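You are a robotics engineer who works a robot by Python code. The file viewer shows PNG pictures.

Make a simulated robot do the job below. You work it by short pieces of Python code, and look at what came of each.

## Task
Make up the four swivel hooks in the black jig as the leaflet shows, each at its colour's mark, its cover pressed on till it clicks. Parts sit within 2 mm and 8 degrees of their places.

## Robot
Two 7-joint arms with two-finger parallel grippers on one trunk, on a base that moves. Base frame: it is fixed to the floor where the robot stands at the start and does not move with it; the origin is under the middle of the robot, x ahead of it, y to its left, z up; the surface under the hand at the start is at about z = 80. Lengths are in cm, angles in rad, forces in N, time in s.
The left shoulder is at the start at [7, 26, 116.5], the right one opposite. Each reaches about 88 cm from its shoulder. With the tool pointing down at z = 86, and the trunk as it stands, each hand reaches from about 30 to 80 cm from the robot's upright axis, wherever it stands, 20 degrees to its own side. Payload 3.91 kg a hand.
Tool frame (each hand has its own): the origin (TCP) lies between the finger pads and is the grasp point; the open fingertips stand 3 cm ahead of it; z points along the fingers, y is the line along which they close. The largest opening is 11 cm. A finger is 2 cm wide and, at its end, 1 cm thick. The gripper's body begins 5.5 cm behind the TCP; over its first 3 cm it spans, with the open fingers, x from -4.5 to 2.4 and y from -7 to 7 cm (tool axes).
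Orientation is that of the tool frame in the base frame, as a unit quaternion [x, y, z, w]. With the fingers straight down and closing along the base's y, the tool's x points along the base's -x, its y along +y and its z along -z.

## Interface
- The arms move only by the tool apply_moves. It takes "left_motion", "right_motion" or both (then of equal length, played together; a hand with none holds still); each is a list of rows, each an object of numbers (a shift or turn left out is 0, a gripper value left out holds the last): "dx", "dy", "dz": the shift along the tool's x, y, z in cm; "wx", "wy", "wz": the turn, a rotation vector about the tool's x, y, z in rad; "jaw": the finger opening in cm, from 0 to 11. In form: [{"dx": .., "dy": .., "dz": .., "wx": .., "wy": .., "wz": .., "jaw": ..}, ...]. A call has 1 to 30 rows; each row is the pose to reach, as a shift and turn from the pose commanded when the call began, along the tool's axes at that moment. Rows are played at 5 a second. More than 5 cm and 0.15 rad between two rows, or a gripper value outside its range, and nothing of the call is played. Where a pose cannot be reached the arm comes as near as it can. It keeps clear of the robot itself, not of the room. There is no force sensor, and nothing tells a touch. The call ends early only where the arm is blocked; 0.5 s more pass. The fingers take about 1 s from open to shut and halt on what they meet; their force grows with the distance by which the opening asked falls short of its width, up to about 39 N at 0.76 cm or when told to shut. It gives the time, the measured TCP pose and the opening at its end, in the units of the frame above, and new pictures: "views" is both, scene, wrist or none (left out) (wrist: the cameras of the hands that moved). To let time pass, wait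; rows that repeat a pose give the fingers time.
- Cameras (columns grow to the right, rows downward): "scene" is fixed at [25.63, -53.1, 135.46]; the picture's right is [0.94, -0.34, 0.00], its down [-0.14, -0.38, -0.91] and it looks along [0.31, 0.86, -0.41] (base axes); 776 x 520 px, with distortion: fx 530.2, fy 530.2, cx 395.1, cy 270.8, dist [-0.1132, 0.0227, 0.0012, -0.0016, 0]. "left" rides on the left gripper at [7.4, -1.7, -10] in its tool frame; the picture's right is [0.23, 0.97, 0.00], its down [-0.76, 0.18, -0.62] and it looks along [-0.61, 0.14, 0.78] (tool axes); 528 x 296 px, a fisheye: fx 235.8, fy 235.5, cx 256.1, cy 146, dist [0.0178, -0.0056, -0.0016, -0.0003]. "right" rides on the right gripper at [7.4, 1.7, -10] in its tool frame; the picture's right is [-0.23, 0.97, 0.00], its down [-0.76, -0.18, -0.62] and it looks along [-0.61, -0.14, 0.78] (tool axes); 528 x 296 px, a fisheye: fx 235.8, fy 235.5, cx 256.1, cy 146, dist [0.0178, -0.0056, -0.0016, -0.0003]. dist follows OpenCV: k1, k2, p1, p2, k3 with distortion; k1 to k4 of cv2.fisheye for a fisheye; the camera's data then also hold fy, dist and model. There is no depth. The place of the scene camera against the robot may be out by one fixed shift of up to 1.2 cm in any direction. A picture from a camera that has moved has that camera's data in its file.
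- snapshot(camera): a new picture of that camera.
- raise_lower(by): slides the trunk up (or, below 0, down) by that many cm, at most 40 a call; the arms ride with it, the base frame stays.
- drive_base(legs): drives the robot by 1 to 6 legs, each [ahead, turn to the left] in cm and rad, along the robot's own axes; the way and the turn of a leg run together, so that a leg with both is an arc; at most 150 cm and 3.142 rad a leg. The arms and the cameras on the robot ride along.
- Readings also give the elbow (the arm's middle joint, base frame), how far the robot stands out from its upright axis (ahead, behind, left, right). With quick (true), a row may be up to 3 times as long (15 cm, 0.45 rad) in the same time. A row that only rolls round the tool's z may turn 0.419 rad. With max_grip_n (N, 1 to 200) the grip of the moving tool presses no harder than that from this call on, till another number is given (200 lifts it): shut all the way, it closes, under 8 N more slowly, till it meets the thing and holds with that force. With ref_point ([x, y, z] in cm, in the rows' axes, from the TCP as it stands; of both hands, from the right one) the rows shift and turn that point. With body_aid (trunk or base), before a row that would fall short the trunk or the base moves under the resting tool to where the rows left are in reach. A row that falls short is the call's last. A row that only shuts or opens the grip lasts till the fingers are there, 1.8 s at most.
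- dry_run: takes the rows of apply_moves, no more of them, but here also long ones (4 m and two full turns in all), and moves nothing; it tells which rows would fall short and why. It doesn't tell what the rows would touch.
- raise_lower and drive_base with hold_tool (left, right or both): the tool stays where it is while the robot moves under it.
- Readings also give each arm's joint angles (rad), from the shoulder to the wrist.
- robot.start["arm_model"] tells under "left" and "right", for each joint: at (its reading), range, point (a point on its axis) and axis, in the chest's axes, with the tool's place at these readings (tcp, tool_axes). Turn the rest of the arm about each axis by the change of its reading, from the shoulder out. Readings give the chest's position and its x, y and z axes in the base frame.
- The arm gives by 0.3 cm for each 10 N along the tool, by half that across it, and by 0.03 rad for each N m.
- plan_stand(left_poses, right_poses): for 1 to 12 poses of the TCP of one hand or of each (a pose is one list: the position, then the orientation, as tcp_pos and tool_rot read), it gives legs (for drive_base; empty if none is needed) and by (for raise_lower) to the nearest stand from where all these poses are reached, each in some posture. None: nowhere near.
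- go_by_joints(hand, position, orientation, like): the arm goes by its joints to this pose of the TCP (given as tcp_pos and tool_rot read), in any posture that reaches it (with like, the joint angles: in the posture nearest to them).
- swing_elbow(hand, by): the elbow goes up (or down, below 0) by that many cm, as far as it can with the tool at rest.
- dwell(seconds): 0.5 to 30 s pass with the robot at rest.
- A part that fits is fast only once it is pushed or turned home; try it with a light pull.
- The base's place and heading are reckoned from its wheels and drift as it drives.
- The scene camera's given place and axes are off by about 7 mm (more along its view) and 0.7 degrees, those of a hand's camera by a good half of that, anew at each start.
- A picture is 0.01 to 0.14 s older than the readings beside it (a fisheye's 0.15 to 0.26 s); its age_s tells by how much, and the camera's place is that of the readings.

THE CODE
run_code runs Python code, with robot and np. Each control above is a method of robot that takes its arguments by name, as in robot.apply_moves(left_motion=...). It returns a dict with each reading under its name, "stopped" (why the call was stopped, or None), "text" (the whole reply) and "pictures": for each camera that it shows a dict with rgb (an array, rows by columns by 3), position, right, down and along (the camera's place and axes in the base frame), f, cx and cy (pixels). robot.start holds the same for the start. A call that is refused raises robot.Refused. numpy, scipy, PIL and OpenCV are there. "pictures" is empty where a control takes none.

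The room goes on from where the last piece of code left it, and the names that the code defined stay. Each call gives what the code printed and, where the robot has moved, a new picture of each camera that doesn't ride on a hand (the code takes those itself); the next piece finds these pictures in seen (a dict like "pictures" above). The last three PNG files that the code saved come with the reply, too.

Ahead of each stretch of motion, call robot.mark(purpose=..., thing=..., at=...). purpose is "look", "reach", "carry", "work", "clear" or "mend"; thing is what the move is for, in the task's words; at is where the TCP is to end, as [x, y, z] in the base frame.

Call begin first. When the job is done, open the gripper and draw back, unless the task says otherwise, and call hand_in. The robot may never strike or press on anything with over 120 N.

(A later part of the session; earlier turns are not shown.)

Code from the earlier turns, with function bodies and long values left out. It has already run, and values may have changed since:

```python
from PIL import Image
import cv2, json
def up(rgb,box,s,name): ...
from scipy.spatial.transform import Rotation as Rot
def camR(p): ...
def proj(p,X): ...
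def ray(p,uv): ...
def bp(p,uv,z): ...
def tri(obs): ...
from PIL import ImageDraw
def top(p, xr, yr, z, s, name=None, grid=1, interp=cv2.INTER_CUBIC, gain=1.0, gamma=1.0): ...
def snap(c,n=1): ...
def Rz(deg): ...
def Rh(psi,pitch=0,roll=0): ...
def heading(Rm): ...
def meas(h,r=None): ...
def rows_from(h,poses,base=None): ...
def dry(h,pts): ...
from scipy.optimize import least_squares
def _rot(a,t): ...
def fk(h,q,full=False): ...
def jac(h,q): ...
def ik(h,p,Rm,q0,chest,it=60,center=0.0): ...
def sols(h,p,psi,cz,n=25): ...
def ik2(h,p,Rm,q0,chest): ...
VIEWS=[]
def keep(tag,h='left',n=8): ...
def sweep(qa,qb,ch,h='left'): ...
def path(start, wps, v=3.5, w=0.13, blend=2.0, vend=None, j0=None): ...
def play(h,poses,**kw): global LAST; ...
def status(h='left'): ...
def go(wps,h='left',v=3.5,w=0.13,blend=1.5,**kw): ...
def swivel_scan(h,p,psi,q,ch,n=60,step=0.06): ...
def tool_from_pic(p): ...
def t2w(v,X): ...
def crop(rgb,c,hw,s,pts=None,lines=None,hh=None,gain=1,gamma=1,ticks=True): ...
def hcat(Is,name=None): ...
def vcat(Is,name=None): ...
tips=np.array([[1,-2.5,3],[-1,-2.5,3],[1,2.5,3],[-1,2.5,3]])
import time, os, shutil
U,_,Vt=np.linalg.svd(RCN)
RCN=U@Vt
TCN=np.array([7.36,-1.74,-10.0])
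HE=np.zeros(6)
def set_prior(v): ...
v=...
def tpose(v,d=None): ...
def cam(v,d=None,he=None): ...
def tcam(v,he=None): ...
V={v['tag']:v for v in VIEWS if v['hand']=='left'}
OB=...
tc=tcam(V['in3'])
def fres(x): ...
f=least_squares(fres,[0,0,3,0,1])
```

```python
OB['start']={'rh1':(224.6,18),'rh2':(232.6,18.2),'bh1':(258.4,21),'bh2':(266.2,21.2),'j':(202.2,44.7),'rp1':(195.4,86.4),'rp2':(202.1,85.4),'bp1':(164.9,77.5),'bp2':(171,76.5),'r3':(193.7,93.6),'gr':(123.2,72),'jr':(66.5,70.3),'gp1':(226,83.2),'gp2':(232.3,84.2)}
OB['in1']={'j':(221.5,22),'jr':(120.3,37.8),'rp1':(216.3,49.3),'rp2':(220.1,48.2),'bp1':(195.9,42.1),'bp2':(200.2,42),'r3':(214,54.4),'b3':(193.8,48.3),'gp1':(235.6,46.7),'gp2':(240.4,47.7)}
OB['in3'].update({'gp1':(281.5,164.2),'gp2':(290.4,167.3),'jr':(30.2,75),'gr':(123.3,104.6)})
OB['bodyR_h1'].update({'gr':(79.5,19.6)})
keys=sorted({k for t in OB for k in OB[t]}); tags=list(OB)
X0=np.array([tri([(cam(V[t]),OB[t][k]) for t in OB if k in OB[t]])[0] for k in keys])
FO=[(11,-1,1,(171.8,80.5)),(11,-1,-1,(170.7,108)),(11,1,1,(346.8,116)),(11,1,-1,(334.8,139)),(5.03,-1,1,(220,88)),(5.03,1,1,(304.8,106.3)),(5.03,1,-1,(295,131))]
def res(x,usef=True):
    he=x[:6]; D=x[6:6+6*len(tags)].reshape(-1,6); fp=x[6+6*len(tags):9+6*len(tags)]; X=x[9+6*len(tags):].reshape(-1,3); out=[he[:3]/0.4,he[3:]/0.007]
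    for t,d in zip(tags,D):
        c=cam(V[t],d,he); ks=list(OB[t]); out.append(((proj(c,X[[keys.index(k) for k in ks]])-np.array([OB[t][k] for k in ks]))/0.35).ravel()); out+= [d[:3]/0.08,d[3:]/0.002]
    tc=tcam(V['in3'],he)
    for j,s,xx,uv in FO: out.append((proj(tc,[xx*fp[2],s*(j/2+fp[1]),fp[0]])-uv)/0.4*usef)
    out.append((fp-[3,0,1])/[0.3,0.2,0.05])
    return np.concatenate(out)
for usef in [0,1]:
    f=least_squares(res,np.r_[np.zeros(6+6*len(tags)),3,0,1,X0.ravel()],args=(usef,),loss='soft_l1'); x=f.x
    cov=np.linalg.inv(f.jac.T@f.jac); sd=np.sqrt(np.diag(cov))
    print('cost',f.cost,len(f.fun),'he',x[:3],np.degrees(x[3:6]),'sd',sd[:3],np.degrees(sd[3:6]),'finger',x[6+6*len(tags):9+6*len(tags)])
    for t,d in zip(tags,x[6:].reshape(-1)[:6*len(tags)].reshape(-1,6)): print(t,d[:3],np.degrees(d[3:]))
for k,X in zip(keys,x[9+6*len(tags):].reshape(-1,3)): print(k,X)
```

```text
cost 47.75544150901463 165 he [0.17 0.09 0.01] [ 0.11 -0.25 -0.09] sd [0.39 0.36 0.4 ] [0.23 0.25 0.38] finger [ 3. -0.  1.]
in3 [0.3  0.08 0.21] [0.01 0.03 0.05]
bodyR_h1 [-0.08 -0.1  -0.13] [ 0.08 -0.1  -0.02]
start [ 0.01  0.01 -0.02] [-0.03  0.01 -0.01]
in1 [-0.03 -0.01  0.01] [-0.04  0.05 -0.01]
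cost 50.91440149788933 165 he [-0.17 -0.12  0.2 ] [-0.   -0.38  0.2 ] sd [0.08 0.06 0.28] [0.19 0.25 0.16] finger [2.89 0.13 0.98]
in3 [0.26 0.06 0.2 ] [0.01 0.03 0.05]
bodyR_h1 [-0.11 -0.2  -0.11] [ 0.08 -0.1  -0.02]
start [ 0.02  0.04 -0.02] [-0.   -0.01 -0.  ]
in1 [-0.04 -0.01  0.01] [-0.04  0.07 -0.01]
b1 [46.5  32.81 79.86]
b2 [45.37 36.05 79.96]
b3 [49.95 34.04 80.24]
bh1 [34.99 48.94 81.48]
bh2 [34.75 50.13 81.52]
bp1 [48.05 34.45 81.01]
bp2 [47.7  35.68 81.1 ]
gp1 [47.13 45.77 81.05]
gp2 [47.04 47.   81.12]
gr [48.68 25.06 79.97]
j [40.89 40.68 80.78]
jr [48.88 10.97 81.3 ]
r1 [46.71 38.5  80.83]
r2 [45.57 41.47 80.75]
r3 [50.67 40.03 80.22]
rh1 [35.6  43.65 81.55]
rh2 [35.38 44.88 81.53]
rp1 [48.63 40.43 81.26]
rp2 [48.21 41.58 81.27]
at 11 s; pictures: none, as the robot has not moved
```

```python
HE[:]=x[:6]
for t,d in zip(tags,x[6:6+6*len(tags)].reshape(-1,6)): V[t]['d']=d.copy()
def otop(c,pose,ur,vr,z,s,grid=0.5,gain=1,gamma=1,lines=None):
    # picture in an object's own axes: up=+u, left=+v
    H=int(round((ur[1]-ur[0])*s)); W=int(round((vr[1]-vr[0])*s))
    us=ur[1]-(np.arange(H)+.5)/s; vs=vr[1]-(np.arange(W)+.5)/s
    X=np.stack(np.broadcast_arrays(us[:,None],vs[None,:],z),-1)@Rz(pose[3]).T+np.array(pose[:3])
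    uv=proj(c,X).astype(np.float32); im=cv2.remap(c['rgb'],uv[...,0],uv[...,1],cv2.INTER_CUBIC)
    if gain!=1 or gamma!=1: im=np.clip(255*(im/255.*gain)**gamma,0,255).astype(np.uint8)
    I=Image.fromarray(im); D=ImageDraw.Draw(I,'RGBA')
    if grid:
        for a in np.arange(np.ceil(ur[0]/grid)*grid,ur[1],grid): y=(ur[1]-a)*s; D.line([0,y,W,y],fill=(0,255,255,50)); D.text((2,y-10),f'{a:g}',fill=(255,0,255))
        for a in np.arange(np.ceil(vr[0]/grid)*grid,vr[1],grid): y=(vr[1]-a)*s; D.line([y,0,y,H],fill=(0,255,255,50)); D.text((y+2,2),f'{a:g}',fill=(255,0,255))
    for L in lines or []: D.line([((vr[1]-q[1])*s,(ur[1]-q[0])*s) for q in L],fill=(0,255,0,200))
    return I
c=cam(V['bodyR_h1'])
print(bp(c,[OB['bodyR_h1'][k] for k in ['r1','r2','b1','b2']],80.2))
a,b=bp(c,[OB['bodyR_h1'][k] for k in ['r1','r2']],80.2); pr=[*(a+b)/2,np.degrees(np.arctan2(a[0]-b[0],b[1]-a[1]))]; print(pr)
a,b=bp(c,[OB['bodyR_h1'][k] for k in ['b1','b2']],80.2); pb=[*(a+b)/2,np.degrees(np.arctan2(a[0]-b[0],b[1]-a[1]))]; print(pb)
hcat([otop(c,pr,(-1,9),(-2.3,2.3),z,100) for z in [0.2,1.1]]+[otop(c,pb,(-1,9),(-2.3,2.3),1.1,100)],'z1.png')
g=bp(c,(79.5,19.6),80.9); g2=bp(c,(85.8,68.5),80.9); print(g,g2); pg=[g[0],g[1],80.2,np.degrees(np.arctan2(*(g2-g)[1::-1]))]; print(pg)
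l=bp(c,[(84.5,104.5),(130,126.5),(84,118),(127,139.5)],81.0); print(l)
pl=[*l.mean(0)[:2],80.2,np.degrees(np.arctan2(*(l[1]-l[0]+l[3]-l[2])[1::-1]))+90]; print(pl)
hcat([otop(c,pg,(-1.5,5.5),(-2.5,1.5),0.7,110),otop(c,pl,(-2.5,3.5),(-3.5,3.5),0.8,110)],'z2.png')
```

```text
[[46.96 38.6  80.2 ]
 [45.75 41.65 80.2 ]
 [46.37 32.88 80.2 ]
 [45.3  36.05 80.2 ]]
[np.float64(46.35407448735479), np.float64(40.12748187916799), np.float64(80.2), np.float64(21.709481121391836)]
[np.float64(45.83669543561437), np.float64(34.462378113307764), np.float64(80.2), np.float64(18.712377872142035)]
[48.26 25.61 80.9 ] [51.83 27.36 80.9 ]
[np.float64(48.25677800105598), np.float64(25.612555542953423), 80.2, np.float64(26.016577660007858)]
[[55.22 27.99 81.  ]
 [54.95 32.74 81.  ]
 [56.74 28.16 81.  ]
 [56.55 32.85 81.  ]]
[np.float64(55.864598601456265), np.float64(30.434961184191554), 80.2, np.float64(182.73725067489568)]
at 11 s; pictures: z1.png, z2.png
```

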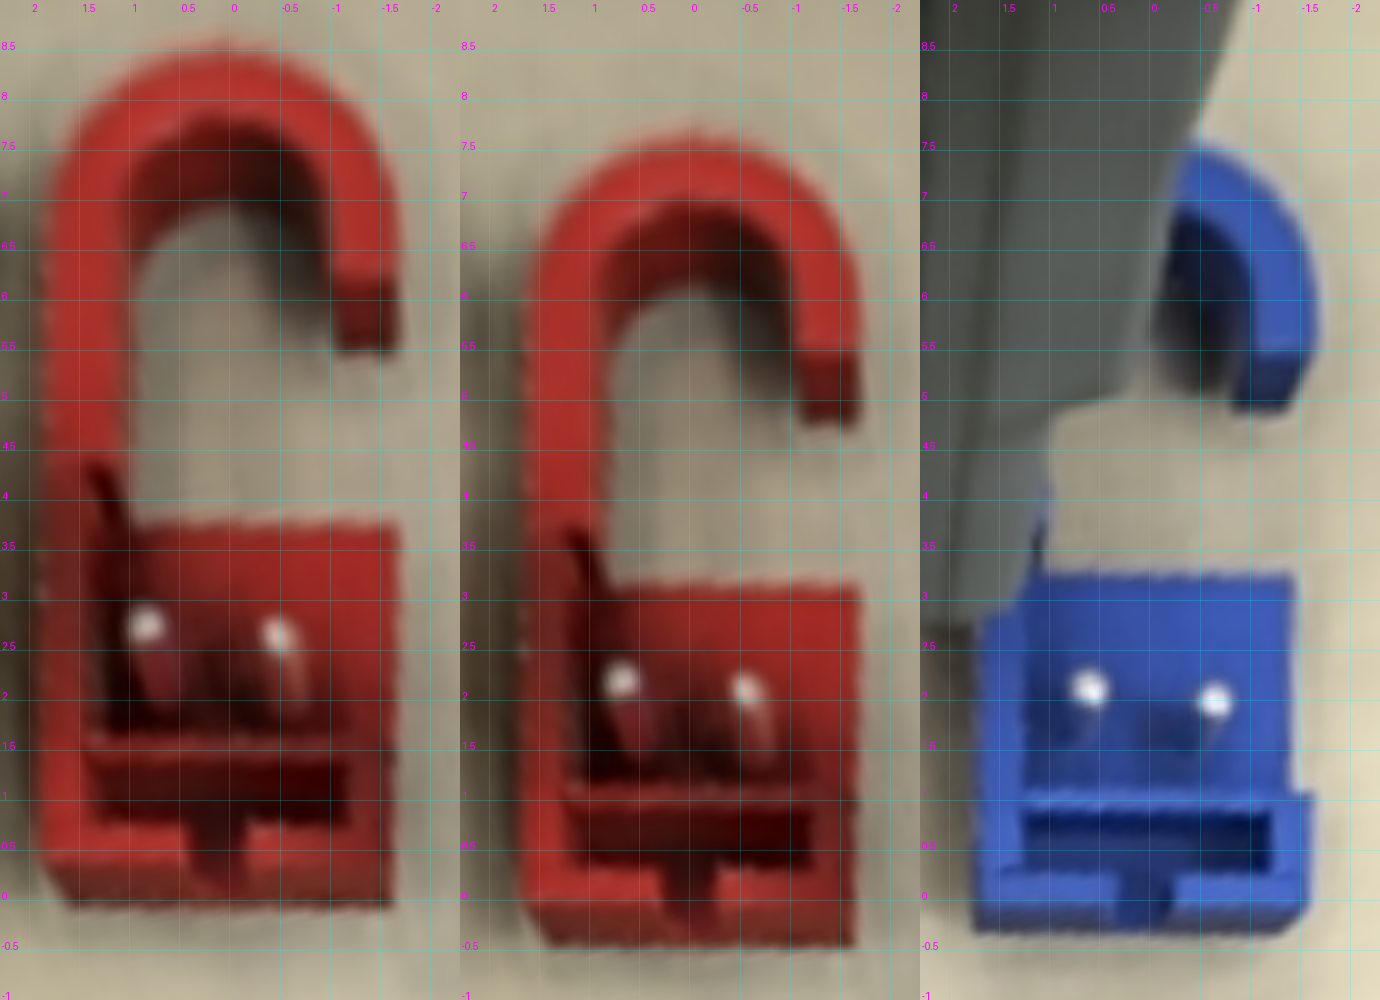

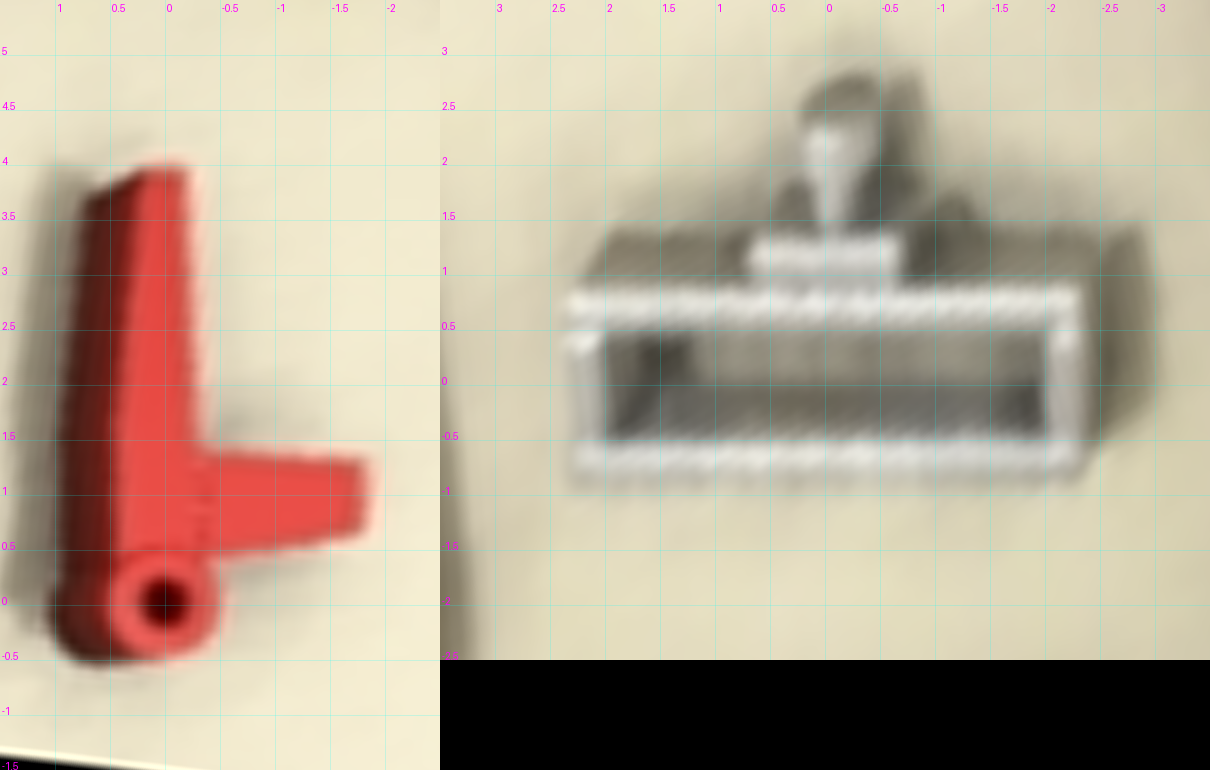

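```python
from scipy.ndimage import map_coordinates, gaussian_filter
from scipy.spatial import cKDTree
from scipy.sparse import lil_matrix
def seg(a,b,n,m=0.12):
    a=np.array(a,float); b=np.array(b,float); s=np.linspace(m,1-m,n)[:,None] if n>1 else np.array([[.5]])
    d=(b-a); return np.c_[a+s*d,np.tile(d/np.linalg.norm(d),(n,1))]
def arc(cu,cv_,r,z,a0,a1,n,ru=None):
    a=np.radians(np.linspace(a0,a1,n,endpoint=(a1-a0)<360)); ru=ru or r
    return np.c_[cu+ru*np.cos(a),cv_+r*np.sin(a),np.full(n,z),-np.sin(a),np.cos(a),np.zeros(n)]
def circ(cu,cv_,r,a0=0,a1=360,n=24,ru=None): return arc(cu,cv_,r,0,a0,a1,n,ru)[:,:2]
def rect(u0,u1,v0,v1): return np.array([[u0,v0],[u1,v0],[u1,v1],[u0,v1]],float)
def rect_edges(u0,u1,v0,v1,z,nu,nv,m=0.12): return [seg((u0,v0,z),(u1,v0,z),nu,m),seg((u0,v1,z),(u1,v1,z),nu,m),seg((u0,v0,z),(u0,v1,z),nv,m),seg((u1,v0,z),(u1,v1,z),nv,m)]
class NS(dict):
    __getattr__=dict.__getitem__
SH={}
SH['body']=NS(W=1.64,H=0.92,Hf=0.2,tw=0.35,p1=0.95,p2=1.15,wl=1.25,wr=1.22,sl=0.28,Lb=3.7,si=0.97,uc=6.0,ru=1.64,ri=1.0,ut=5.5,Hh=0.92)
def body_e(s):
    W,H=s.W,s.H
    E=[seg((0,-W,0),(0,W,0),14),seg((0,-W,H),(0,-s.sl,H),6,.2),seg((0,s.sl,H),(0,W,H),6,.2),
       seg((s.tw,-s.wr,H),(s.tw,-s.sl,H),4,.25),seg((s.tw,s.sl,H),(s.tw,s.wl,H),4,.25),seg((s.p1,-s.wr,H),(s.p1,s.wl,H),10),
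       seg((0,W,H),(s.Lb,W,H),14,.06),seg((s.Lb,W,s.Hh),(s.uc,W,s.Hh),8),seg((0,W,0),(s.uc,W,0),20,.04),seg((0,-W,H),(s.p2,-W,H),4,.2),seg((0,-W,0),(s.Lb,-W,0),14,.06),seg((s.p2,-W,s.Hf),(s.Lb,-W,s.Hf),10),
       seg((s.Lb,-W,s.Hf),(s.Lb,s.si,s.Hf),12),seg((s.Lb,s.si,s.Hh),(s.uc,s.si,s.Hh),8),seg((s.Lb,s.si,0),(s.uc,s.si,0),8),
       arc(s.uc,0,W,s.Hh,-90,90,22,s.ru),arc(s.uc,0,W,0,-90,90,22,s.ru),arc(s.uc,0,s.ri,s.Hh,-70,70,12,s.ri+s.ru-W),arc(s.uc,0,s.ri,0,-70,70,12,s.ri+s.ru-W),
       seg((s.ut,-W,s.Hh),(s.ut,-s.ri,s.Hh),2,.35),seg((s.ut,-W,0),(s.ut,-s.ri,0),2,.35),
       seg((s.tw,-s.wr,H),(s.p1,-s.wr,H),1),seg((s.tw,s.wl,H),(s.p1,s.wl,H),1),seg((s.p2,s.wl,H),(s.Lb,s.wl,H),8,.15),
       seg((0,W,0),(0,W,H),2,.35),seg((0,-W,0),(0,-W,H),2,.35),seg((0,s.sl,H),(s.tw,s.sl,H),1),seg((0,-s.sl,H),(s.tw,-s.sl,H),1)]
    return np.vstack(E)
def body_p(s):
    W,H=s.W,s.H
    hook=np.vstack([[[s.Lb,W]],circ(s.uc,0,W,90,-90,20,s.ru),[[s.ut,-W],[s.ut,-s.ri]],circ(s.uc,0,s.ri,-90,90,20,s.ri+s.ru-W),[[s.uc,s.si],[s.Lb,s.si]]])
    return [(rect(0,s.Lb,-W,W),0,s.Hf),(rect(0,s.Lb,s.wl,W),0,H),(rect(0,s.tw,s.sl,W),0,H),(rect(0,s.tw,-W,-s.sl),0,H),(rect(0,s.p2,-W,-s.wr),0,H),(rect(s.p1,s.p2,-W,W),0,H),(hook,0,s.Hh)]
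SH['gate']=NS(H=0.65,ro=0.5,rh=0.22,L=4.0,wt=0.2,l1=0.42,r1=0.3,ta=0.42,tb=0.65,tc=1.32,td=1.42,tv=1.81)
def gate_poly(s): return [((0.45,s.l1),(s.L,s.wt),14),((s.L,s.wt),(s.L,-s.wt),1),((s.L,-s.wt),(s.td,-s.r1),11),((s.td,-s.r1),(s.tc,-s.tv),6),((s.tc,-s.tv),(s.tb,-s.tv),2),((s.tb,-s.tv),(s.ta,-0.35),6)]
def gate_e(s):
    E=[]
    for z in [s.H,0]:
        E+=[seg(a+(z,),b+(z,),n,0.12 if n>2 else .35) for a,b,n in gate_poly(s)]+[arc(0,0,s.ro,z,80,290,12)]
    E.append(arc(0,0,s.rh,s.H,0,360,10)); return np.vstack(E)
def gate_p(s): return [(np.vstack([[a for a,b,n in gate_poly(s)],[[s.ta,-0.35]],circ(0,0,s.ro,310,60,16)]),0,s.H)]
SH['loop']=NS(H=0.7,a=0.85,b=2.35,ai=0.5,bi=2.0,cw=0.7,cl=1.35,hl=2.35,rh=0.33)
def loop_e(s):
    E=[]
    for z in [s.H,0]:
        E+=[seg((-s.a,-s.b,z),(-s.a,s.b,z),18,.06),seg((-s.a,s.b,z),(s.a,s.b,z),7),seg((-s.a,-s.b,z),(s.a,-s.b,z),7),seg((s.a,-s.b,z),(s.a,-s.cw,z),6,.15),seg((s.a,s.b,z),(s.a,s.cw,z),6,.15)]
        E+=rect_edges(-s.ai,s.ai,-s.bi,s.bi,z,2,14,.2)
        E+=[seg((s.cl,-s.cw,z),(s.cl,-0.3,z),1),seg((s.cl,s.cw,z),(s.cl,0.3,z),1),seg((s.a,s.cw,z),(s.cl,s.cw,z),1),seg((s.a,-s.cw,z),(s.cl,-s.cw,z),1)]
    a=np.radians(np.linspace(0,360,12,endpoint=False)); E.append(np.c_[np.full(12,s.hl),s.rh*np.cos(a),s.H/2+s.rh*np.sin(a),np.zeros(12),-np.sin(a),np.cos(a)])
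    return np.vstack(E)
def loop_p(s): return [(rect(-s.a,-s.ai,-s.b,s.b),0,s.H),(rect(s.ai,s.a,-s.b,s.b),0,s.H),(rect(-s.a,s.a,s.bi,s.b),0,s.H),(rect(-s.a,s.a,-s.b,-s.bi),0,s.H),(rect(s.a,s.cl,-s.cw,s.cw),0,s.H),(rect(s.cl,s.hl,-.2,.2),s.H/2-.25,s.H/2+.25),(rect(s.hl-.4,s.hl,-s.rh,s.rh),s.H/2-.15,s.H/2+.15)]
SH['cover']=NS(W=1.64,L=3.7,T=0.2,u1=2.15,v1=0.65,u2=2.05,v2=-0.6,r=0.22)   # z=0 is the top face
def cover_e(s): return np.vstack(rect_edges(0,s.L,-s.W,s.W,0,12,12,.08)+rect_edges(0,s.L,-s.W,s.W,-s.T,12,12,.08)+[arc(s.u1,s.v1,s.r,0,0,360,10),arc(s.u2,s.v2,s.r,0,0,360,10)])
def cover_p(s): return [(rect(0,s.L,-s.W,s.W),-s.T,0)]
# jig: origin at the red nest's rear centre, z=0 its top face
SH['jig']=NS(T=0.7,u0=-4.6,u1=9.0,v0=4.3,v1=-27.4,pit=7.8,ri=1.8,ro=2.2,ra=0.1,rb=1.65,rH=0.4,sa=3.95,sb=4.85,sw=0.47,sH=0.2,pa=-0.1,pb=-3.0,pw=2.7,pH=0.2)
def jig_e(s):
    E=rect_edges(s.u0,s.u1,s.v1,s.v0,0,30,70,.02)+rect_edges(s.u0,s.u1,s.v1,s.v0,-s.T,30,70,.02)
    for k in range(4):
        o=-k*s.pit
        for z in [0,s.rH]: E+=rect_edges(s.ra,s.rb,o+s.ri,o+s.ro,z,5,1,.15)+rect_edges(s.ra,s.rb,o-s.ro,o-s.ri,z,5,1,.15)
        for z in [0,s.sH]: E+=rect_edges(s.sa,s.sb,o-s.sw,o+s.sw,z,3,3,.25)
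        for z in [0,s.pH]: E+=rect_edges(s.pb,s.pa,o-s.pw,o+s.pw,z,8,12,.08)
    return np.vstack(E)
def jig_p(s):
    Pp=[(rect(s.u0,s.u1,s.v1,s.v0),-s.T,0)]
    for k in range(4):
        o=-k*s.pit; Pp+=[(rect(s.ra,s.rb,o+s.ri,o+s.ro),0,s.rH),(rect(s.ra,s.rb,o-s.ro,o-s.ri),0,s.rH),(rect(s.sa,s.sb,o-s.sw,o+s.sw),0,s.sH),(rect(s.pb,s.pa,o-s.pw,o+s.pw),0,s.pH)]
    return Pp
SH['fing']=NS(w=0.98,z=2.89,g=0.13)
EF={'body':body_e,'gate':gate_e,'loop':loop_e,'cover':cover_e,'jig':jig_e}; PF={'body':body_p,'gate':gate_p,'loop':loop_p,'cover':cover_p,'jig':jig_p}
def oR(p): 
    Rm=Rz(p[3])
    return Rm if len(p)<6 or (p[4]==0 and p[5]==0) else Rm@Rot.from_euler('xy',p[4:6],degrees=True).as_matrix()
def o2w(p,X): return np.asarray(X)@oR(p).T+np.asarray(p[:3])
def w2o(p,X): return (np.asarray(X)-np.asarray(p[:3]))@oR(p)
def inpoly(poly,Q):
    x,y=Q[...,0],Q[...,1]; ins=np.zeros(x.shape,bool)
    for (x0,y0),(x1,y1) in zip(poly,np.roll(poly,-1,0)):
        if y0!=y1: ins^=((y0>y)!=(y1>y))&(x<(x1-x0)*(y-y0)/(y1-y0)+x0)
    return ins
def hidden(X,C,kind,pose):
    Xo=w2o(pose,X); Co=w2o(pose,C); hid=np.zeros(len(X),bool); d=(Co-Xo); d=d/d[:,2:3]
    for poly,z0,z1 in PF[kind](SH[kind]):
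        lo=np.maximum(z0,Xo[:,2]+0.025); act=np.where((lo<z1)&~hid)[0]
        if not len(act): continue
        zs=lo[act,None]+(z1-lo[act,None])*np.linspace(0,1,14); Q=Xo[act,None,:2]+d[act,None,:2]*(zs-Xo[act,2:3])[...,None]
        bb=((Q>=poly.min(0))&(Q<=poly.max(0))).all(-1).any(1); act=act[bb]
        if len(act): hid[act]|=inpoly(poly,Q[bb]).any(1)
    return hid
def finger_mask(v,pad=2):
    tc=tcam(v); s=SH['fing']; m=np.zeros((296,528),np.uint8)
    for sg in [1,-1]:
        y0=sg*(v['jaw']/2+s.g)
        for z0,z1,th0,th1 in [(s.z,s.z-2.3,1.0,1.25),(s.z-1.9,-5.5,1.9,2.4)]:
            Pn=[[xx*s.w,y0+sg*t*tt,z] for xx in [1,-1] for z,t in [(z0,th0),(z1,th1)] for tt in [0,1]]
            cv2.fillConvexPoly(m,cv2.convexHull(np.round(proj(tc,Pn)).astype(np.int32)),1)
    cv2.fillPoly(m,[np.array([[0,150],[50,150],[85,150],[100,163],[250,190],[425,207],[528,207],[528,296],[0,296]])],1)
    yy,xx=np.mgrid[:296,:528]; m[np.hypot(xx-256.1,yy-146)>255]=1
    m=cv2.dilate(m,np.ones((2*pad+1,2*pad+1),np.uint8)); m[:2]=1; return m
OBJ={}
def vis_edges(v,name,c=None):
    c=c or cam(v); o=OBJ[name]; E=EF[o['kind']](SH[o['kind']]); X=o2w(o['pose'],E[:,:3]); uv=proj(c,X)
    t=proj(c,X+0.01*E[:,3:]@oR(o['pose']).T)-uv; t/=np.linalg.norm(t,axis=1,keepdims=True)+1e-12; n=np.c_[-t[:,1],t[:,0]]
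    ok=(uv[:,0]>2)&(uv[:,0]<525)&(uv[:,1]>2)&(uv[:,1]<293)
    fm=finger_mask(v); ok[ok]&=fm[np.round(uv[ok,1]).astype(int),np.round(uv[ok,0]).astype(int)]==0
    for nm in v['objs']+v.get('occ',[]):
        if ok.any() and (nm==name or np.hypot(*(np.array(OBJ[nm]['pose'][:2])-X.mean(0)[:2]))<30): ok[ok]&=~hidden(X[ok],c['position'],OBJ[nm]['kind'],OBJ[nm]['pose'])
    return np.where(ok)[0],uv,n,X
def assoc(v,name,rad=2.5,thr=3.0,sep=1.7):
    idx,uv,n,X=vis_edges(v,name)
    if not len(idx): return None
    uv,n=uv[idx],n[idx]
    # drop points with a near parallel neighbour edge
    D=uv[:,None]-uv[None]; dn=np.abs((D*n[:,None]).sum(-1)); dt=np.abs(D[...,0]*n[:,None,1]-D[...,1]*n[:,None,0]); par=np.abs(n@n.T)>0.9
    d3=np.linalg.norm(X[idx][:,None]-X[idx][None],axis=-1)
    nb=par&(dt<3.5)&(dn>0.45+0.25*dt*(d3<0.3))&(dn<6)
    near=np.where(nb,dn,9).min(1)
    if 'g' not in v: v['g']=v.get('f32',v['rgb'].astype(np.float32))
    st=np.arange(-rad-1,rad+1.01,0.2); tt=np.c_[n[:,1],-n[:,0]]
    Q=uv[:,None,None]+st[None,:,None,None]*n[:,None,None]+np.array([-.8,0,.8])[None,None,:,None]*tt[:,None,None]
    prof=cv2.remap(v['g'],Q[...,0].reshape(len(uv),-1).astype(np.float32),Q[...,1].reshape(len(uv),-1).astype(np.float32),cv2.INTER_LANCZOS4).reshape(len(uv),len(st),3,3).mean(2)
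    G=np.linalg.norm(gaussian_filter(prof,(0,2.0,0),order=(0,1,0),mode='nearest'),axis=-1)/0.2
    out=[]
    for i in range(len(uv)):
        if near[i]<sep: continue
        g=G[i]; r=min(rad,max(0.9,near[i]/2)) if rad<2.6 else rad
        k=np.where((g[1:-1]>g[:-2])&(g[1:-1]>=g[2:])&(np.abs(st[1:-1])<=r)&(g[1:-1]>thr))[0]+1
        if not len(k): continue
        k=k[np.argmax(g[k]*np.exp(-st[k]**2/(2*rad**2)))]
        off=st[k]+0.2*0.5*(g[k-1]-g[k+1])/(g[k-1]-2*g[k]+g[k+1])
        out.append([idx[i],*(uv[i]+off*n[i]),*n[i],min(1,g[k]/20)**0.7*(0.6 if near[i]<3 else 1)])
    return np.array(out) if out else None
def overlay(v,names=None,c0=None,hw=60,hh=None,s=9,A=None,gain=1,gamma=1,extra=None):
    pts=[];cc=cam(v)
    for nm in names or v['objs']:
        idx,uv,n,X=vis_edges(v,nm,cc); t=np.c_[n[:,1],-n[:,0]]
        pts+=[[uv[i]-t[i]*.8,uv[i]+t[i]*.8] for i in idx]
    if c0 is None: c0=np.round(np.mean([p[0] for p in pts],0))
    return crop(v['rgb'],c0,hw,s,extra,[(p,(0,255,255,255)) for p in pts],hh,gain,gamma)
print('ok')
```

```text
ok
at 11 s; pictures: none, as the robot has not moved
```

```python
c3=cam(V['in3']); cs=cam(V['start']); ZT=80.2
def pose2(a,b,oa,ob,z):
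    # object points oa, ob (u,v) seen at world a, b
    yaw=np.degrees(np.arctan2(*(np.array(b)-a)[1::-1])-np.arctan2(*(np.array(ob)-oa)[1::-1])); yaw=(yaw+180)%360-180
    t=(np.array(a)[:2]+np.array(b)[:2])/2-(Rz(yaw)[:2,:2]@(np.array(oa)+ob)/2); return np.array([t[0],t[1],z,yaw,0,0])
def addo(name,kind,pose,zg=None): OBJ[name]=dict(kind=kind,pose=np.array(list(pose)+[0,0])[:6].astype(float),zg=zg)
addo('bR','body',pr,'table'); addo('bB','body',pb,'table')
addo('bG','body',pose2(bp(cs,(220.7,71.2),ZT),bp(cs,(229,111),ZT+.9),(0,-1.64),(7.64,0),ZT),'table')
addo('bY','body',pose2(bp(cs,(252,69.8),ZT),bp(cs,(259.5,110),ZT+.9),(0,-1.64),(7.64,0),ZT),'table')
addo('gR','gate',pg,'table')
g=bp(c,(61.7,98.8),ZT+.65); g2=bp(c,(68,132.7),ZT+.65); addo('gY','gate',pose2(g,g2,(0,0),(4,0),ZT),'table')
addo('l3','loop',pl,'table')
ZC=81.5
for nm,a,b in [('cR',(322,59.3),(338.7,103.2)),('cB',(365.3,81.3),(376,119.3)),('cY',(342,0),(361,51.2)),('cG',(388.7,29),(398.8,74.2))]:
    addo(nm,'cover',pose2(bp(c3,a,ZC),bp(c3,b,ZC),(0,-1.64),(3.7,1.64),ZC),'cov')
ZJ=80.85
a=bp(c3,(272.3,106.8),ZJ); b=bp(c3,(30.2,75),ZJ); print(a,b,np.linalg.norm(a-b))
yaw=np.degrees(np.arctan2(b[0]-a[0],a[1]-b[1])); print(yaw)
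pj=[33.45,34.3,ZJ,yaw]
otop(c3,pj,(-3,10),(-28,6),0,45,grid=1,gain=1.8).save('z1.png')
print(w2o(pj,a),w2o(pj,b))
for t in ['start','in1','in3','bodyR_h1']: V[t]['objs']=list(OBJ)
overlay(V['bodyR_h1'],c0=(250,95),hw=215,hh=95,s=4).save('z2.png')
overlay(V['in3'],c0=(270,100),hw=180,hh=100,s=4).save('z3.png')
```

```text
[40.78 40.76 80.85] [49.27 10.45 80.85] 31.474050895535594
15.642184276007026
[8.8  4.24 0.  ] [  8.8  -27.23   0.  ]
at 11 s; pictures: z1.png, z2.png, z3.png
```

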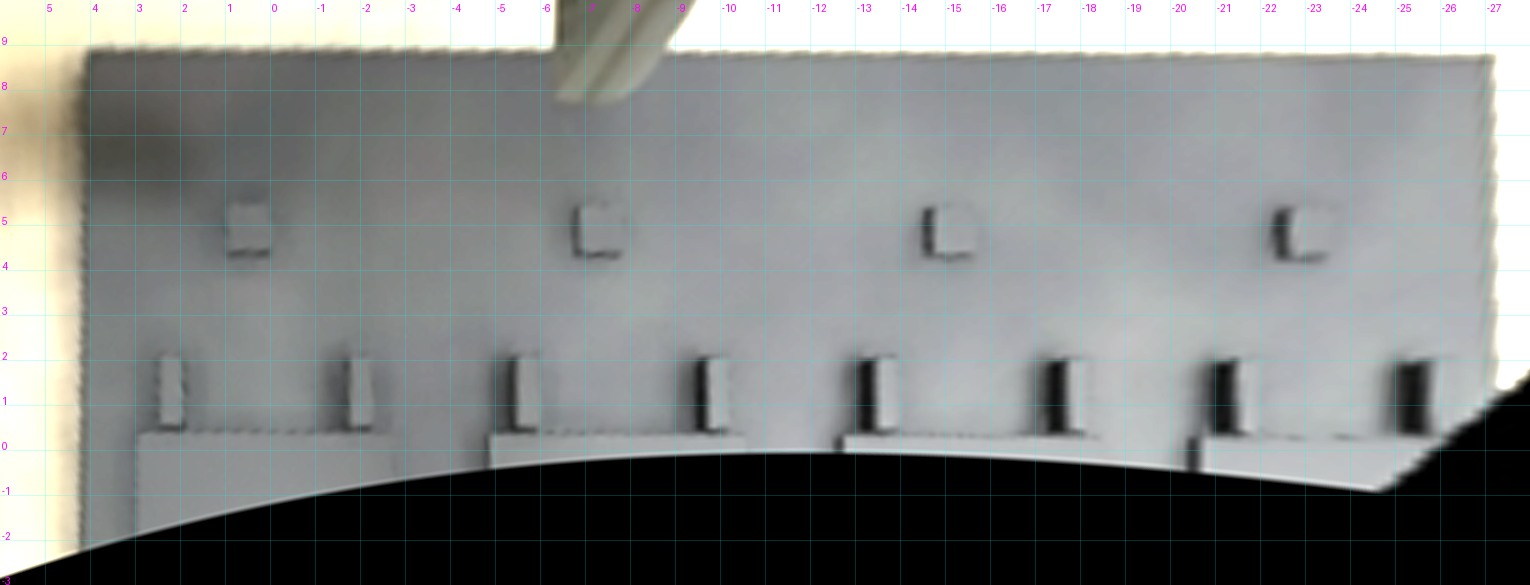

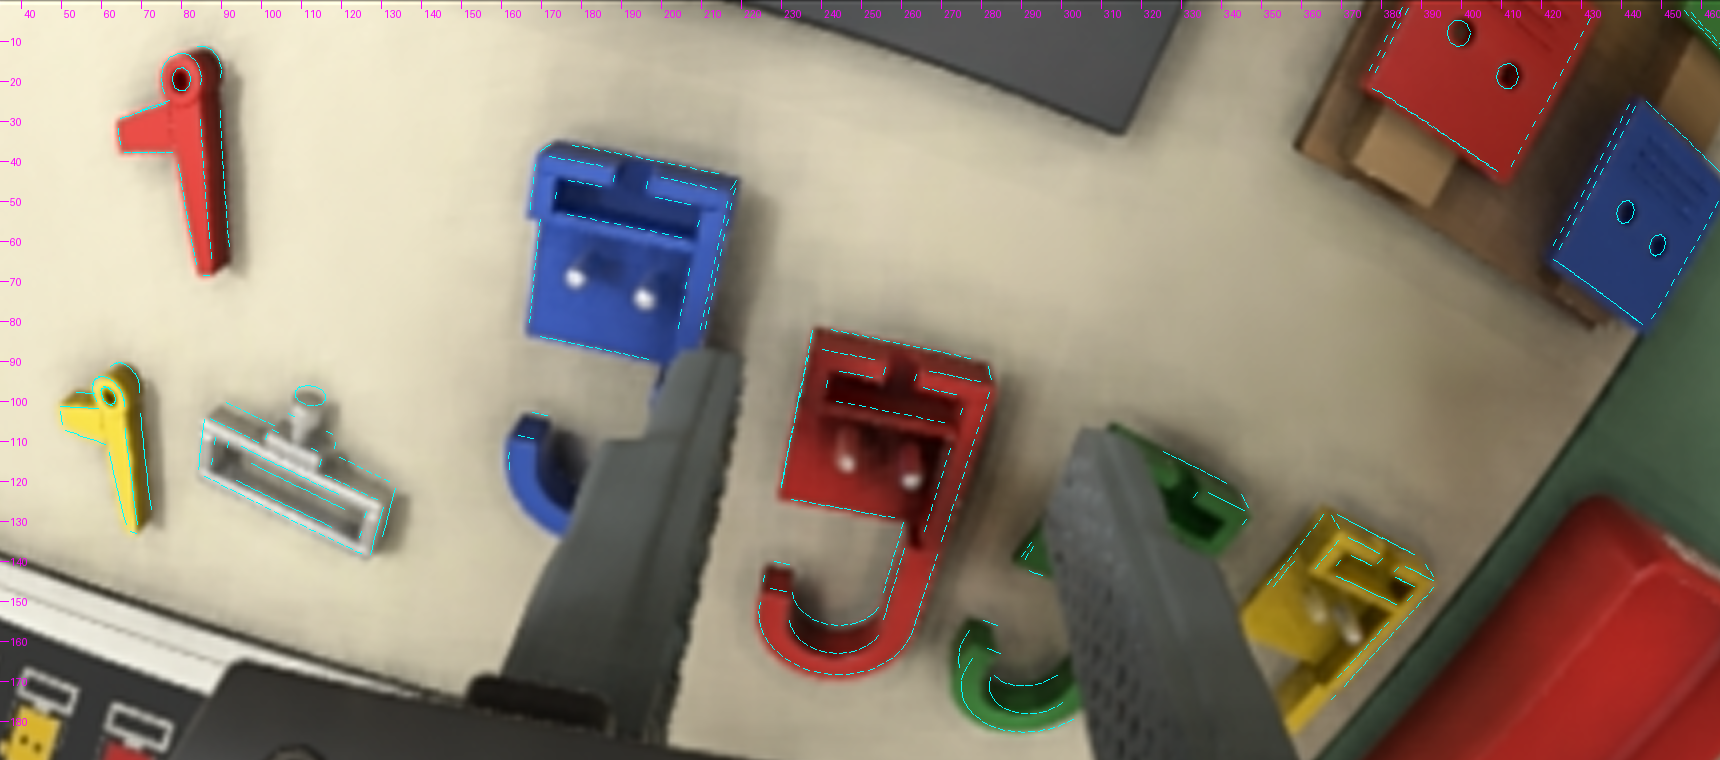

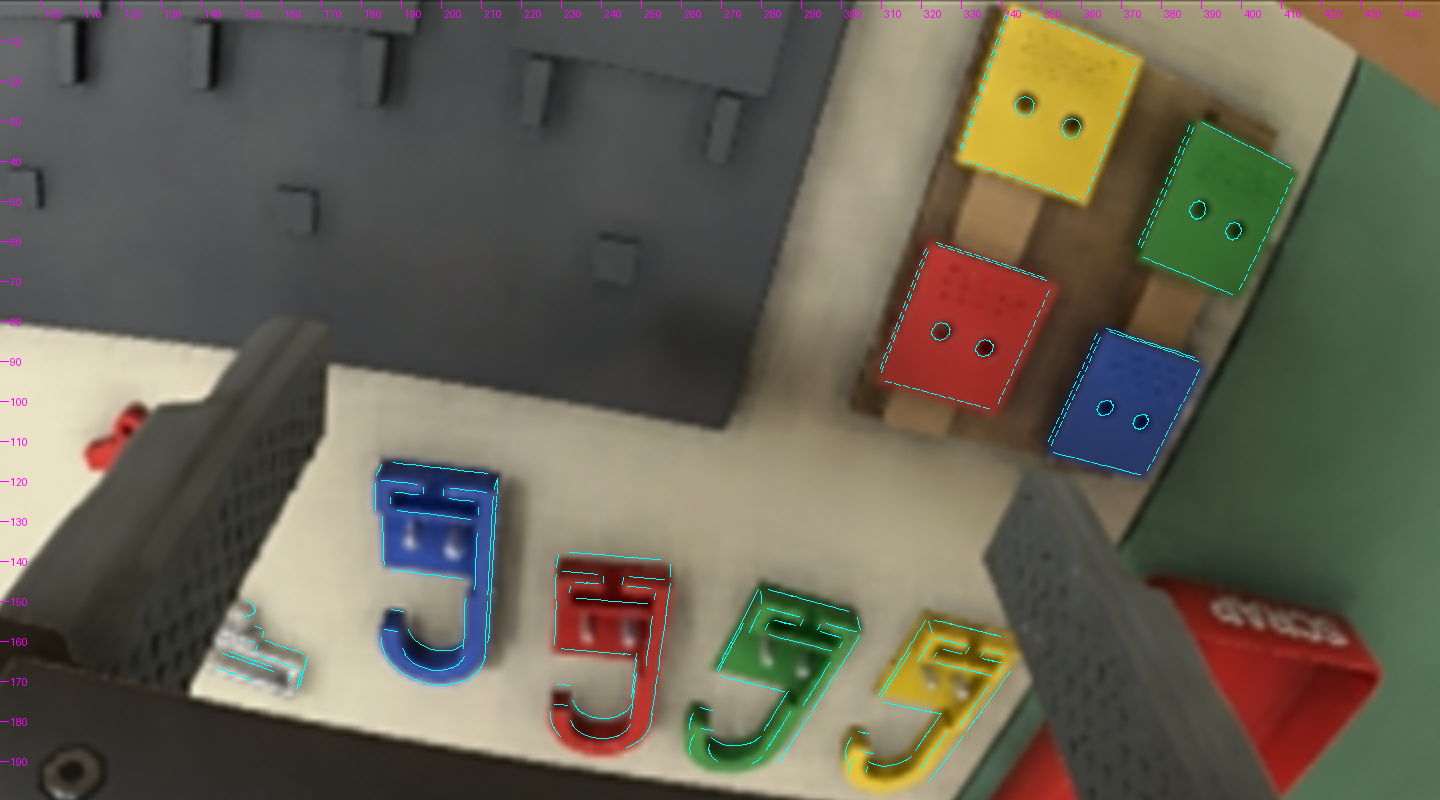

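```python
SH['jig'].update(u1=8.33,u0=-5.0,v0=4.05,v1=-27.35,pit=7.78,ri=1.82,ro=2.3,ra=0.0,rb=1.58,sa=3.87,sb=4.9,sw=0.47,sv=0.37,pa=-0.1,pb=-3.2,pw=2.83,rH=0.45)
def jig_e(s):
    E=rect_edges(s.u0,s.u1,s.v1,s.v0,0,30,70,.02)+rect_edges(s.u0,s.u1,s.v1,s.v0,-s.T,30,70,.02)
    for k in range(4):
        o=-k*s.pit
        for z in [0,s.rH]: E+=rect_edges(s.ra,s.rb,o+s.ri,o+s.ro,z,5,1,.15)+rect_edges(s.ra,s.rb,o-s.ro,o-s.ri,z,5,1,.15)
        for z in [0,s.sH]: E+=rect_edges(s.sa,s.sb,o+s.sv-s.sw,o+s.sv+s.sw,z,3,3,.25)
        for z in [0,s.pH]: E+=rect_edges(s.pb,s.pa,o-s.pw,o+s.pw,z,8,12,.08)
    return np.vstack(E)
def jig_p(s):
    Pp=[(rect(s.u0,s.u1,s.v1,s.v0),-s.T,0)]
    for k in range(4):
        o=-k*s.pit; Pp+=[(rect(s.ra,s.rb,o+s.ri,o+s.ro),0,s.rH),(rect(s.ra,s.rb,o-s.ro,o-s.ri),0,s.rH),(rect(s.sa,s.sb,o+s.sv-s.sw,o+s.sv+s.sw),0,s.sH),(rect(s.pb,s.pa,o-s.pw,o+s.pw),0,s.pH)]
    return Pp
EF['jig']=jig_e; PF['jig']=jig_p
addo('jig','jig',[*o2w(pj,[0.5,0.13,0]),15.4],'jig')
ZG={'table':80.2,'cov':81.5}
for t in ['start','in1','in3','bodyR_h1']: V[t]['objs']=list(OBJ)
SH0={k:NS(s) for k,s in SH.items()}
def sync():
    for o in OBJ.values():
        if o['zg']=='jig': o['pose'][2]=ZG['table']+SH['jig'].T
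        elif o['zg'] in ZG: o['pose'][2]=ZG[o['zg']]
class PV:   # parameter handle
    def __init__(s,c,k,h,mu=None,sd=None,tag=None): s.c,s.k,s.h,s.mu,s.sd,s.tag=c,k,h,mu,sd,tag
    def get(s): return s.c[s.k]
    def set(s,x): s.c[s.k]=x
def fit(views,objs=(),shapes=(),he=False,zg=(),vfree=True,rads=(3,2,1.5,1.2),sig=0.35,tsd=0.1,rsd=0.002,verbose=True,objdof=None,use=None,fixed_views=()):
    ps=[]
    if he:
        ps+=[PV(HE,i,1e-3 if i<3 else 1e-4,0,0.4 if i<3 else 0.007,('he',i)) for i in range(6)]
        ps+=[PV(SH['fing'],k,1e-3,m,s,('fing',k)) for k,m,s in [('z',3,.3),('g',0,.2),('w',1,.05)]]
    if vfree:
        for v in views:
            if v['tag'] not in fixed_views: ps+=[PV(v['d'],i,1e-3 if i<3 else 1e-4,0,tsd if i<3 else rsd,('v',v['tag'],i)) for i in range(6)]
    for n in objs:
        dof=(objdof or {}).get(n,[0,1,3] if OBJ[n]['zg'] else [0,1,2,3])
        ps+=[PV(OBJ[n]['pose'],i,1e-3 if i<3 else 1e-2,OBJ[n]['pose'][i] if i<4 else 0,3 if i<3 else (30 if i==3 else 5),('o',n,i)) for i in dof]
    for kd in shapes:
        kd,ks=(kd,list(SH[kd])) if isinstance(kd,str) else kd
        ps+=[PV(SH[kd],k,1e-3,SH0[kd][k],0.12,('s',kd,k)) for k in ks]
    ps+=[PV(ZG,k,1e-3,ZG[k],2,('z',k)) for k in zg]
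    for rad in rads:
        sync(); B=[]
        for v in views:
            for n in v['objs']:
                if use and n not in use: continue
                a=assoc(v,n,rad)
                if a is not None and len(a)>=4: B.append((v,n,a))
        def blocks(sel):
            sync(); Ec={}; Cc={}; out=[]
            for b in sel:
                v,n,a=B[b]; o=OBJ[n]; k=o['kind']
                if k not in Ec: Ec[k]=EF[k](SH[k])[:,:3]
                if v['tag'] not in Cc: Cc[v['tag']]=cam(v)
                uv=proj(Cc[v['tag']],o2w(o['pose'],Ec[k][a[:,0].astype(int)]))
                out.append(((uv-a[:,1:3])*a[:,3:5]).sum(1))
            return out
        def fres():
            if not he: return np.zeros(0)
            tc=tcam(views[0]); s=SH['fing']
            return np.concatenate([(proj(tc,[xx*s.w,sg*(j/2+s.g),s.z])-uv)/0.4 for j,sg,xx,uv in FO])
        offs=np.cumsum([0]+[len(b[2]) for b in B]); w0=np.concatenate([b[2][:,5] for b in B])
        for it in range(3):
            r=np.concatenate(blocks(range(len(B)))); rf=fres(); J=np.zeros((len(r),len(ps))); Jf=np.zeros((len(rf),len(ps)))
            for j,p in enumerate(ps):
                t=p.tag
                sel=[b for b,(v,n,a) in enumerate(B) if t[0] in('he','z') or (t[0]=='v' and v['tag']==t[1]) or (t[0]=='o' and n==t[1]) or (t[0]=='s' and OBJ[n]['kind']==t[1])]
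                x0=p.get(); p.set(x0+p.h)
                for b,rb in zip(sel,blocks(sel)): J[offs[b]:offs[b+1],j]=(rb-r[offs[b]:offs[b+1]])/p.h
                if t[0] in('he','fing'): Jf[:,j]=(fres()-rf)/p.h
                p.set(x0)
            sc=max(0.4,rad/3); w=w0/sig/np.sqrt(1+(r/sc)**2)*0.6
            isd=np.array([1/p.sd for p in ps]); rp=np.array([p.get()-p.mu for p in ps])*isd
            A=np.vstack([J*w[:,None],Jf,np.diag(isd)]); bb=np.r_[r*w,rf,rp]
            Hs=A.T@A; dx=-np.linalg.solve(Hs,A.T@bb)
            for p,d in zip(ps,dx): p.set(p.get()+d)
        sync()
    rs=blocks(range(len(B))); sd=np.sqrt(np.diag(np.linalg.inv(Hs))); SD={p.tag:s for p,s in zip(ps,sd)}
    if verbose:
        for v in views:
            print(v['tag'],'d',v['d'][:3],np.degrees(v['d'][3:]),' | '.join(f"{n}:{len(rb)},{np.median(np.abs(rb))*1.48:.2f}" for (vv,n,a),rb in zip(B,rs) if vv is v))
        with np.printoptions(precision=3):
            if he: print('HE',HE[:3],np.degrees(HE[3:]),'sd',np.array([SD[('he',i)] for i in range(6)])*[1,1,1,57,57,57],{k:round(float(x),3) for k,x in SH['fing'].items()})
            if zg: print({k:(round(float(ZG[k]),3),round(float(SD[('z',k)]),3)) for k in zg})
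            for kd in shapes:
                kd=kd if isinstance(kd,str) else kd[0]; print(kd,{k:round(float(x),3) for k,x in SH[kd].items()})
            for n in objs: print(n,OBJ[n]['pose'],'sd',np.array([SD.get(('o',n,i),0) for i in range(6)]))
    return SD
vs=[V[t] for t in ['start','in1','in3','bodyR_h1']]
t0=time.time()
fit(vs,objs=list(OBJ),he=True,zg=['table','cov'],rads=(3,2),verbose=False)
fit(vs,objs=list(OBJ),shapes=['body','gate','loop','cover','jig'],he=True,zg=['table','cov'],rads=(2,1.5,1.2)); print(time.time()-t0)
overlay(V['bodyR_h1'],c0=(250,95),hw=215,hh=95,s=4).save('z2.png')
overlay(V['in3'],c0=(220,100),hw=200,hh=100,s=4).save('z3.png')
```

```text
start d [ 0.03  0.02 -0.05] [-0.04  0.07 -0.01] bR:77,0.27 | bB:101,0.18 | bG:154,0.21 | bY:140,0.22 | gR:57,0.21 | cR:92,0.26 | cB:80,0.27 | jig:236,0.17
in1 d [-0.07 -0.02  0.11] [-0.12  0.07 -0.03] bR:39,0.60 | bB:47,0.20 | bG:61,0.38 | bY:54,0.13 | gR:21,0.13 | gY:9,0.67 | cR:44,0.24 | cB:38,0.20 | jig:182,0.28
in3 d [0.19 0.1  0.12] [ 0.27 -0.31  0.02] bR:87,0.44 | bB:104,0.25 | bG:130,0.19 | bY:125,0.15 | l3:33,0.34 | cR:91,0.23 | cB:92,0.30 | cY:79,0.15 | cG:92,0.15 | jig:253,0.20
bodyR_h1 d [-0.14 -0.1  -0.18] [-0.04  0.2   0.01] bR:178,0.21 | bB:87,0.19 | bG:68,0.21 | bY:80,0.16 | gR:86,0.14 | gY:82,0.18 | l3:116,0.19 | cR:56,0.22 | cB:68,0.12 | cG:24,0.24 | jig:18,0.27
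HE [-0.184 -0.188  0.219] [-0.225 -0.376  0.116] sd [0.057 0.034 0.242 0.089 0.125 0.128] {'w': 0.982, 'z': 2.884, 'g': 0.129}
{'table': (79.944, 0.26), 'cov': (81.558, 0.257)}
body {'W': 1.689, 'H': 1.041, 'Hf': 0.188, 'tw': 0.357, 'p1': 0.954, 'p2': 1.15, 'wl': 1.242, 'wr': 1.242, 'sl': 0.277, 'Lb': 3.804, 'si': 1.015, 'uc': 6.082, 'ru': 1.728, 'ri': 1.023, 'ut': 5.651, 'Hh': 0.966}
gate {'H': 0.706, 'ro': 0.51, 'rh': 0.209, 'L': 3.983, 'wt': 0.218, 'l1': 0.493, 'r1': 0.324, 'ta': 0.38, 'tb': 0.625, 'tc': 1.287, 'td': 1.391, 'tv': 1.855}
loop {'H': 0.584, 'a': 0.838, 'b': 2.35, 'ai': 0.569, 'bi': 2.045, 'cw': 0.696, 'cl': 1.33, 'hl': 2.33, 'rh': 0.312}
cover {'W': 1.72, 'L': 3.808, 'T': 0.005, 'u1': 2.101, 'v1': 0.649, 'u2': 2.008, 'v2': -0.589, 'r': 0.221}
jig {'T': 0.855, 'u0': -4.786, 'u1': 8.447, 'v0': 4.115, 'v1': -27.063, 'pit': 7.695, 'ri': 1.828, 'ro': 2.268, 'ra': -0.162, 'rb': 1.598, 'rH': 0.518, 'sa': 3.857, 'sb': 4.908, 'sw': 0.48, 'sH': 0.209, 'pa': -0.147, 'pb': -3.335, 'pw': 2.789, 'pH': 0.238, 'sv': 0.397}
bR [46.342 40.295 79.944 21.237  0.     0.   ] sd [0.084 0.066 0.    0.199 0.    0.   ]
bB [45.796 34.561 79.944 18.185  0.     0.   ] sd [0.085 0.068 0.    0.253 0.    0.   ]
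bG [45.077 46.265 79.944  7.415  0.     0.   ] sd [0.084 0.07  0.    0.255 0.    0.   ]
bY [43.592 51.578 79.944 10.489  0.     0.   ] sd [0.086 0.077 0.    0.281 0.    0.   ]
gR [48.312 25.641 79.944 26.544  0.     0.   ] sd [0.095 0.083 0.    0.46  0.    0.   ]
gY [56.151 25.398 79.944 15.359  0.     0.   ] sd [0.111 0.093 0.    0.627 0.    0.   ]
l3 [ 56.084  30.443  79.944 183.28    0.      0.   ] sd [0.106 0.083 0.    0.43  0.    0.   ]
cR [33.453 43.839 81.558 13.34   0.     0.   ] sd [0.079 0.066 0.    0.353 0.    0.   ]
cB [32.856 48.997 81.558 15.378  0.     0.   ] sd [0.081 0.071 0.    0.366 0.    0.   ]
cY [27.843 42.149 81.558 15.178  0.     0.   ] sd [0.082 0.07  0.    0.464 0.    0.   ]
cG [27.225 47.511 81.558 15.007  0.     0.   ] sd [0.084 0.075 0.    0.464 0.    0.   ]
jig [33.86  34.626 80.799 15.366  0.     0.   ] sd [0.091 0.068 0.    0.142 0.    0.   ]
20.677205801010132
at 11 s; pictures: z2.png, z3.png
```

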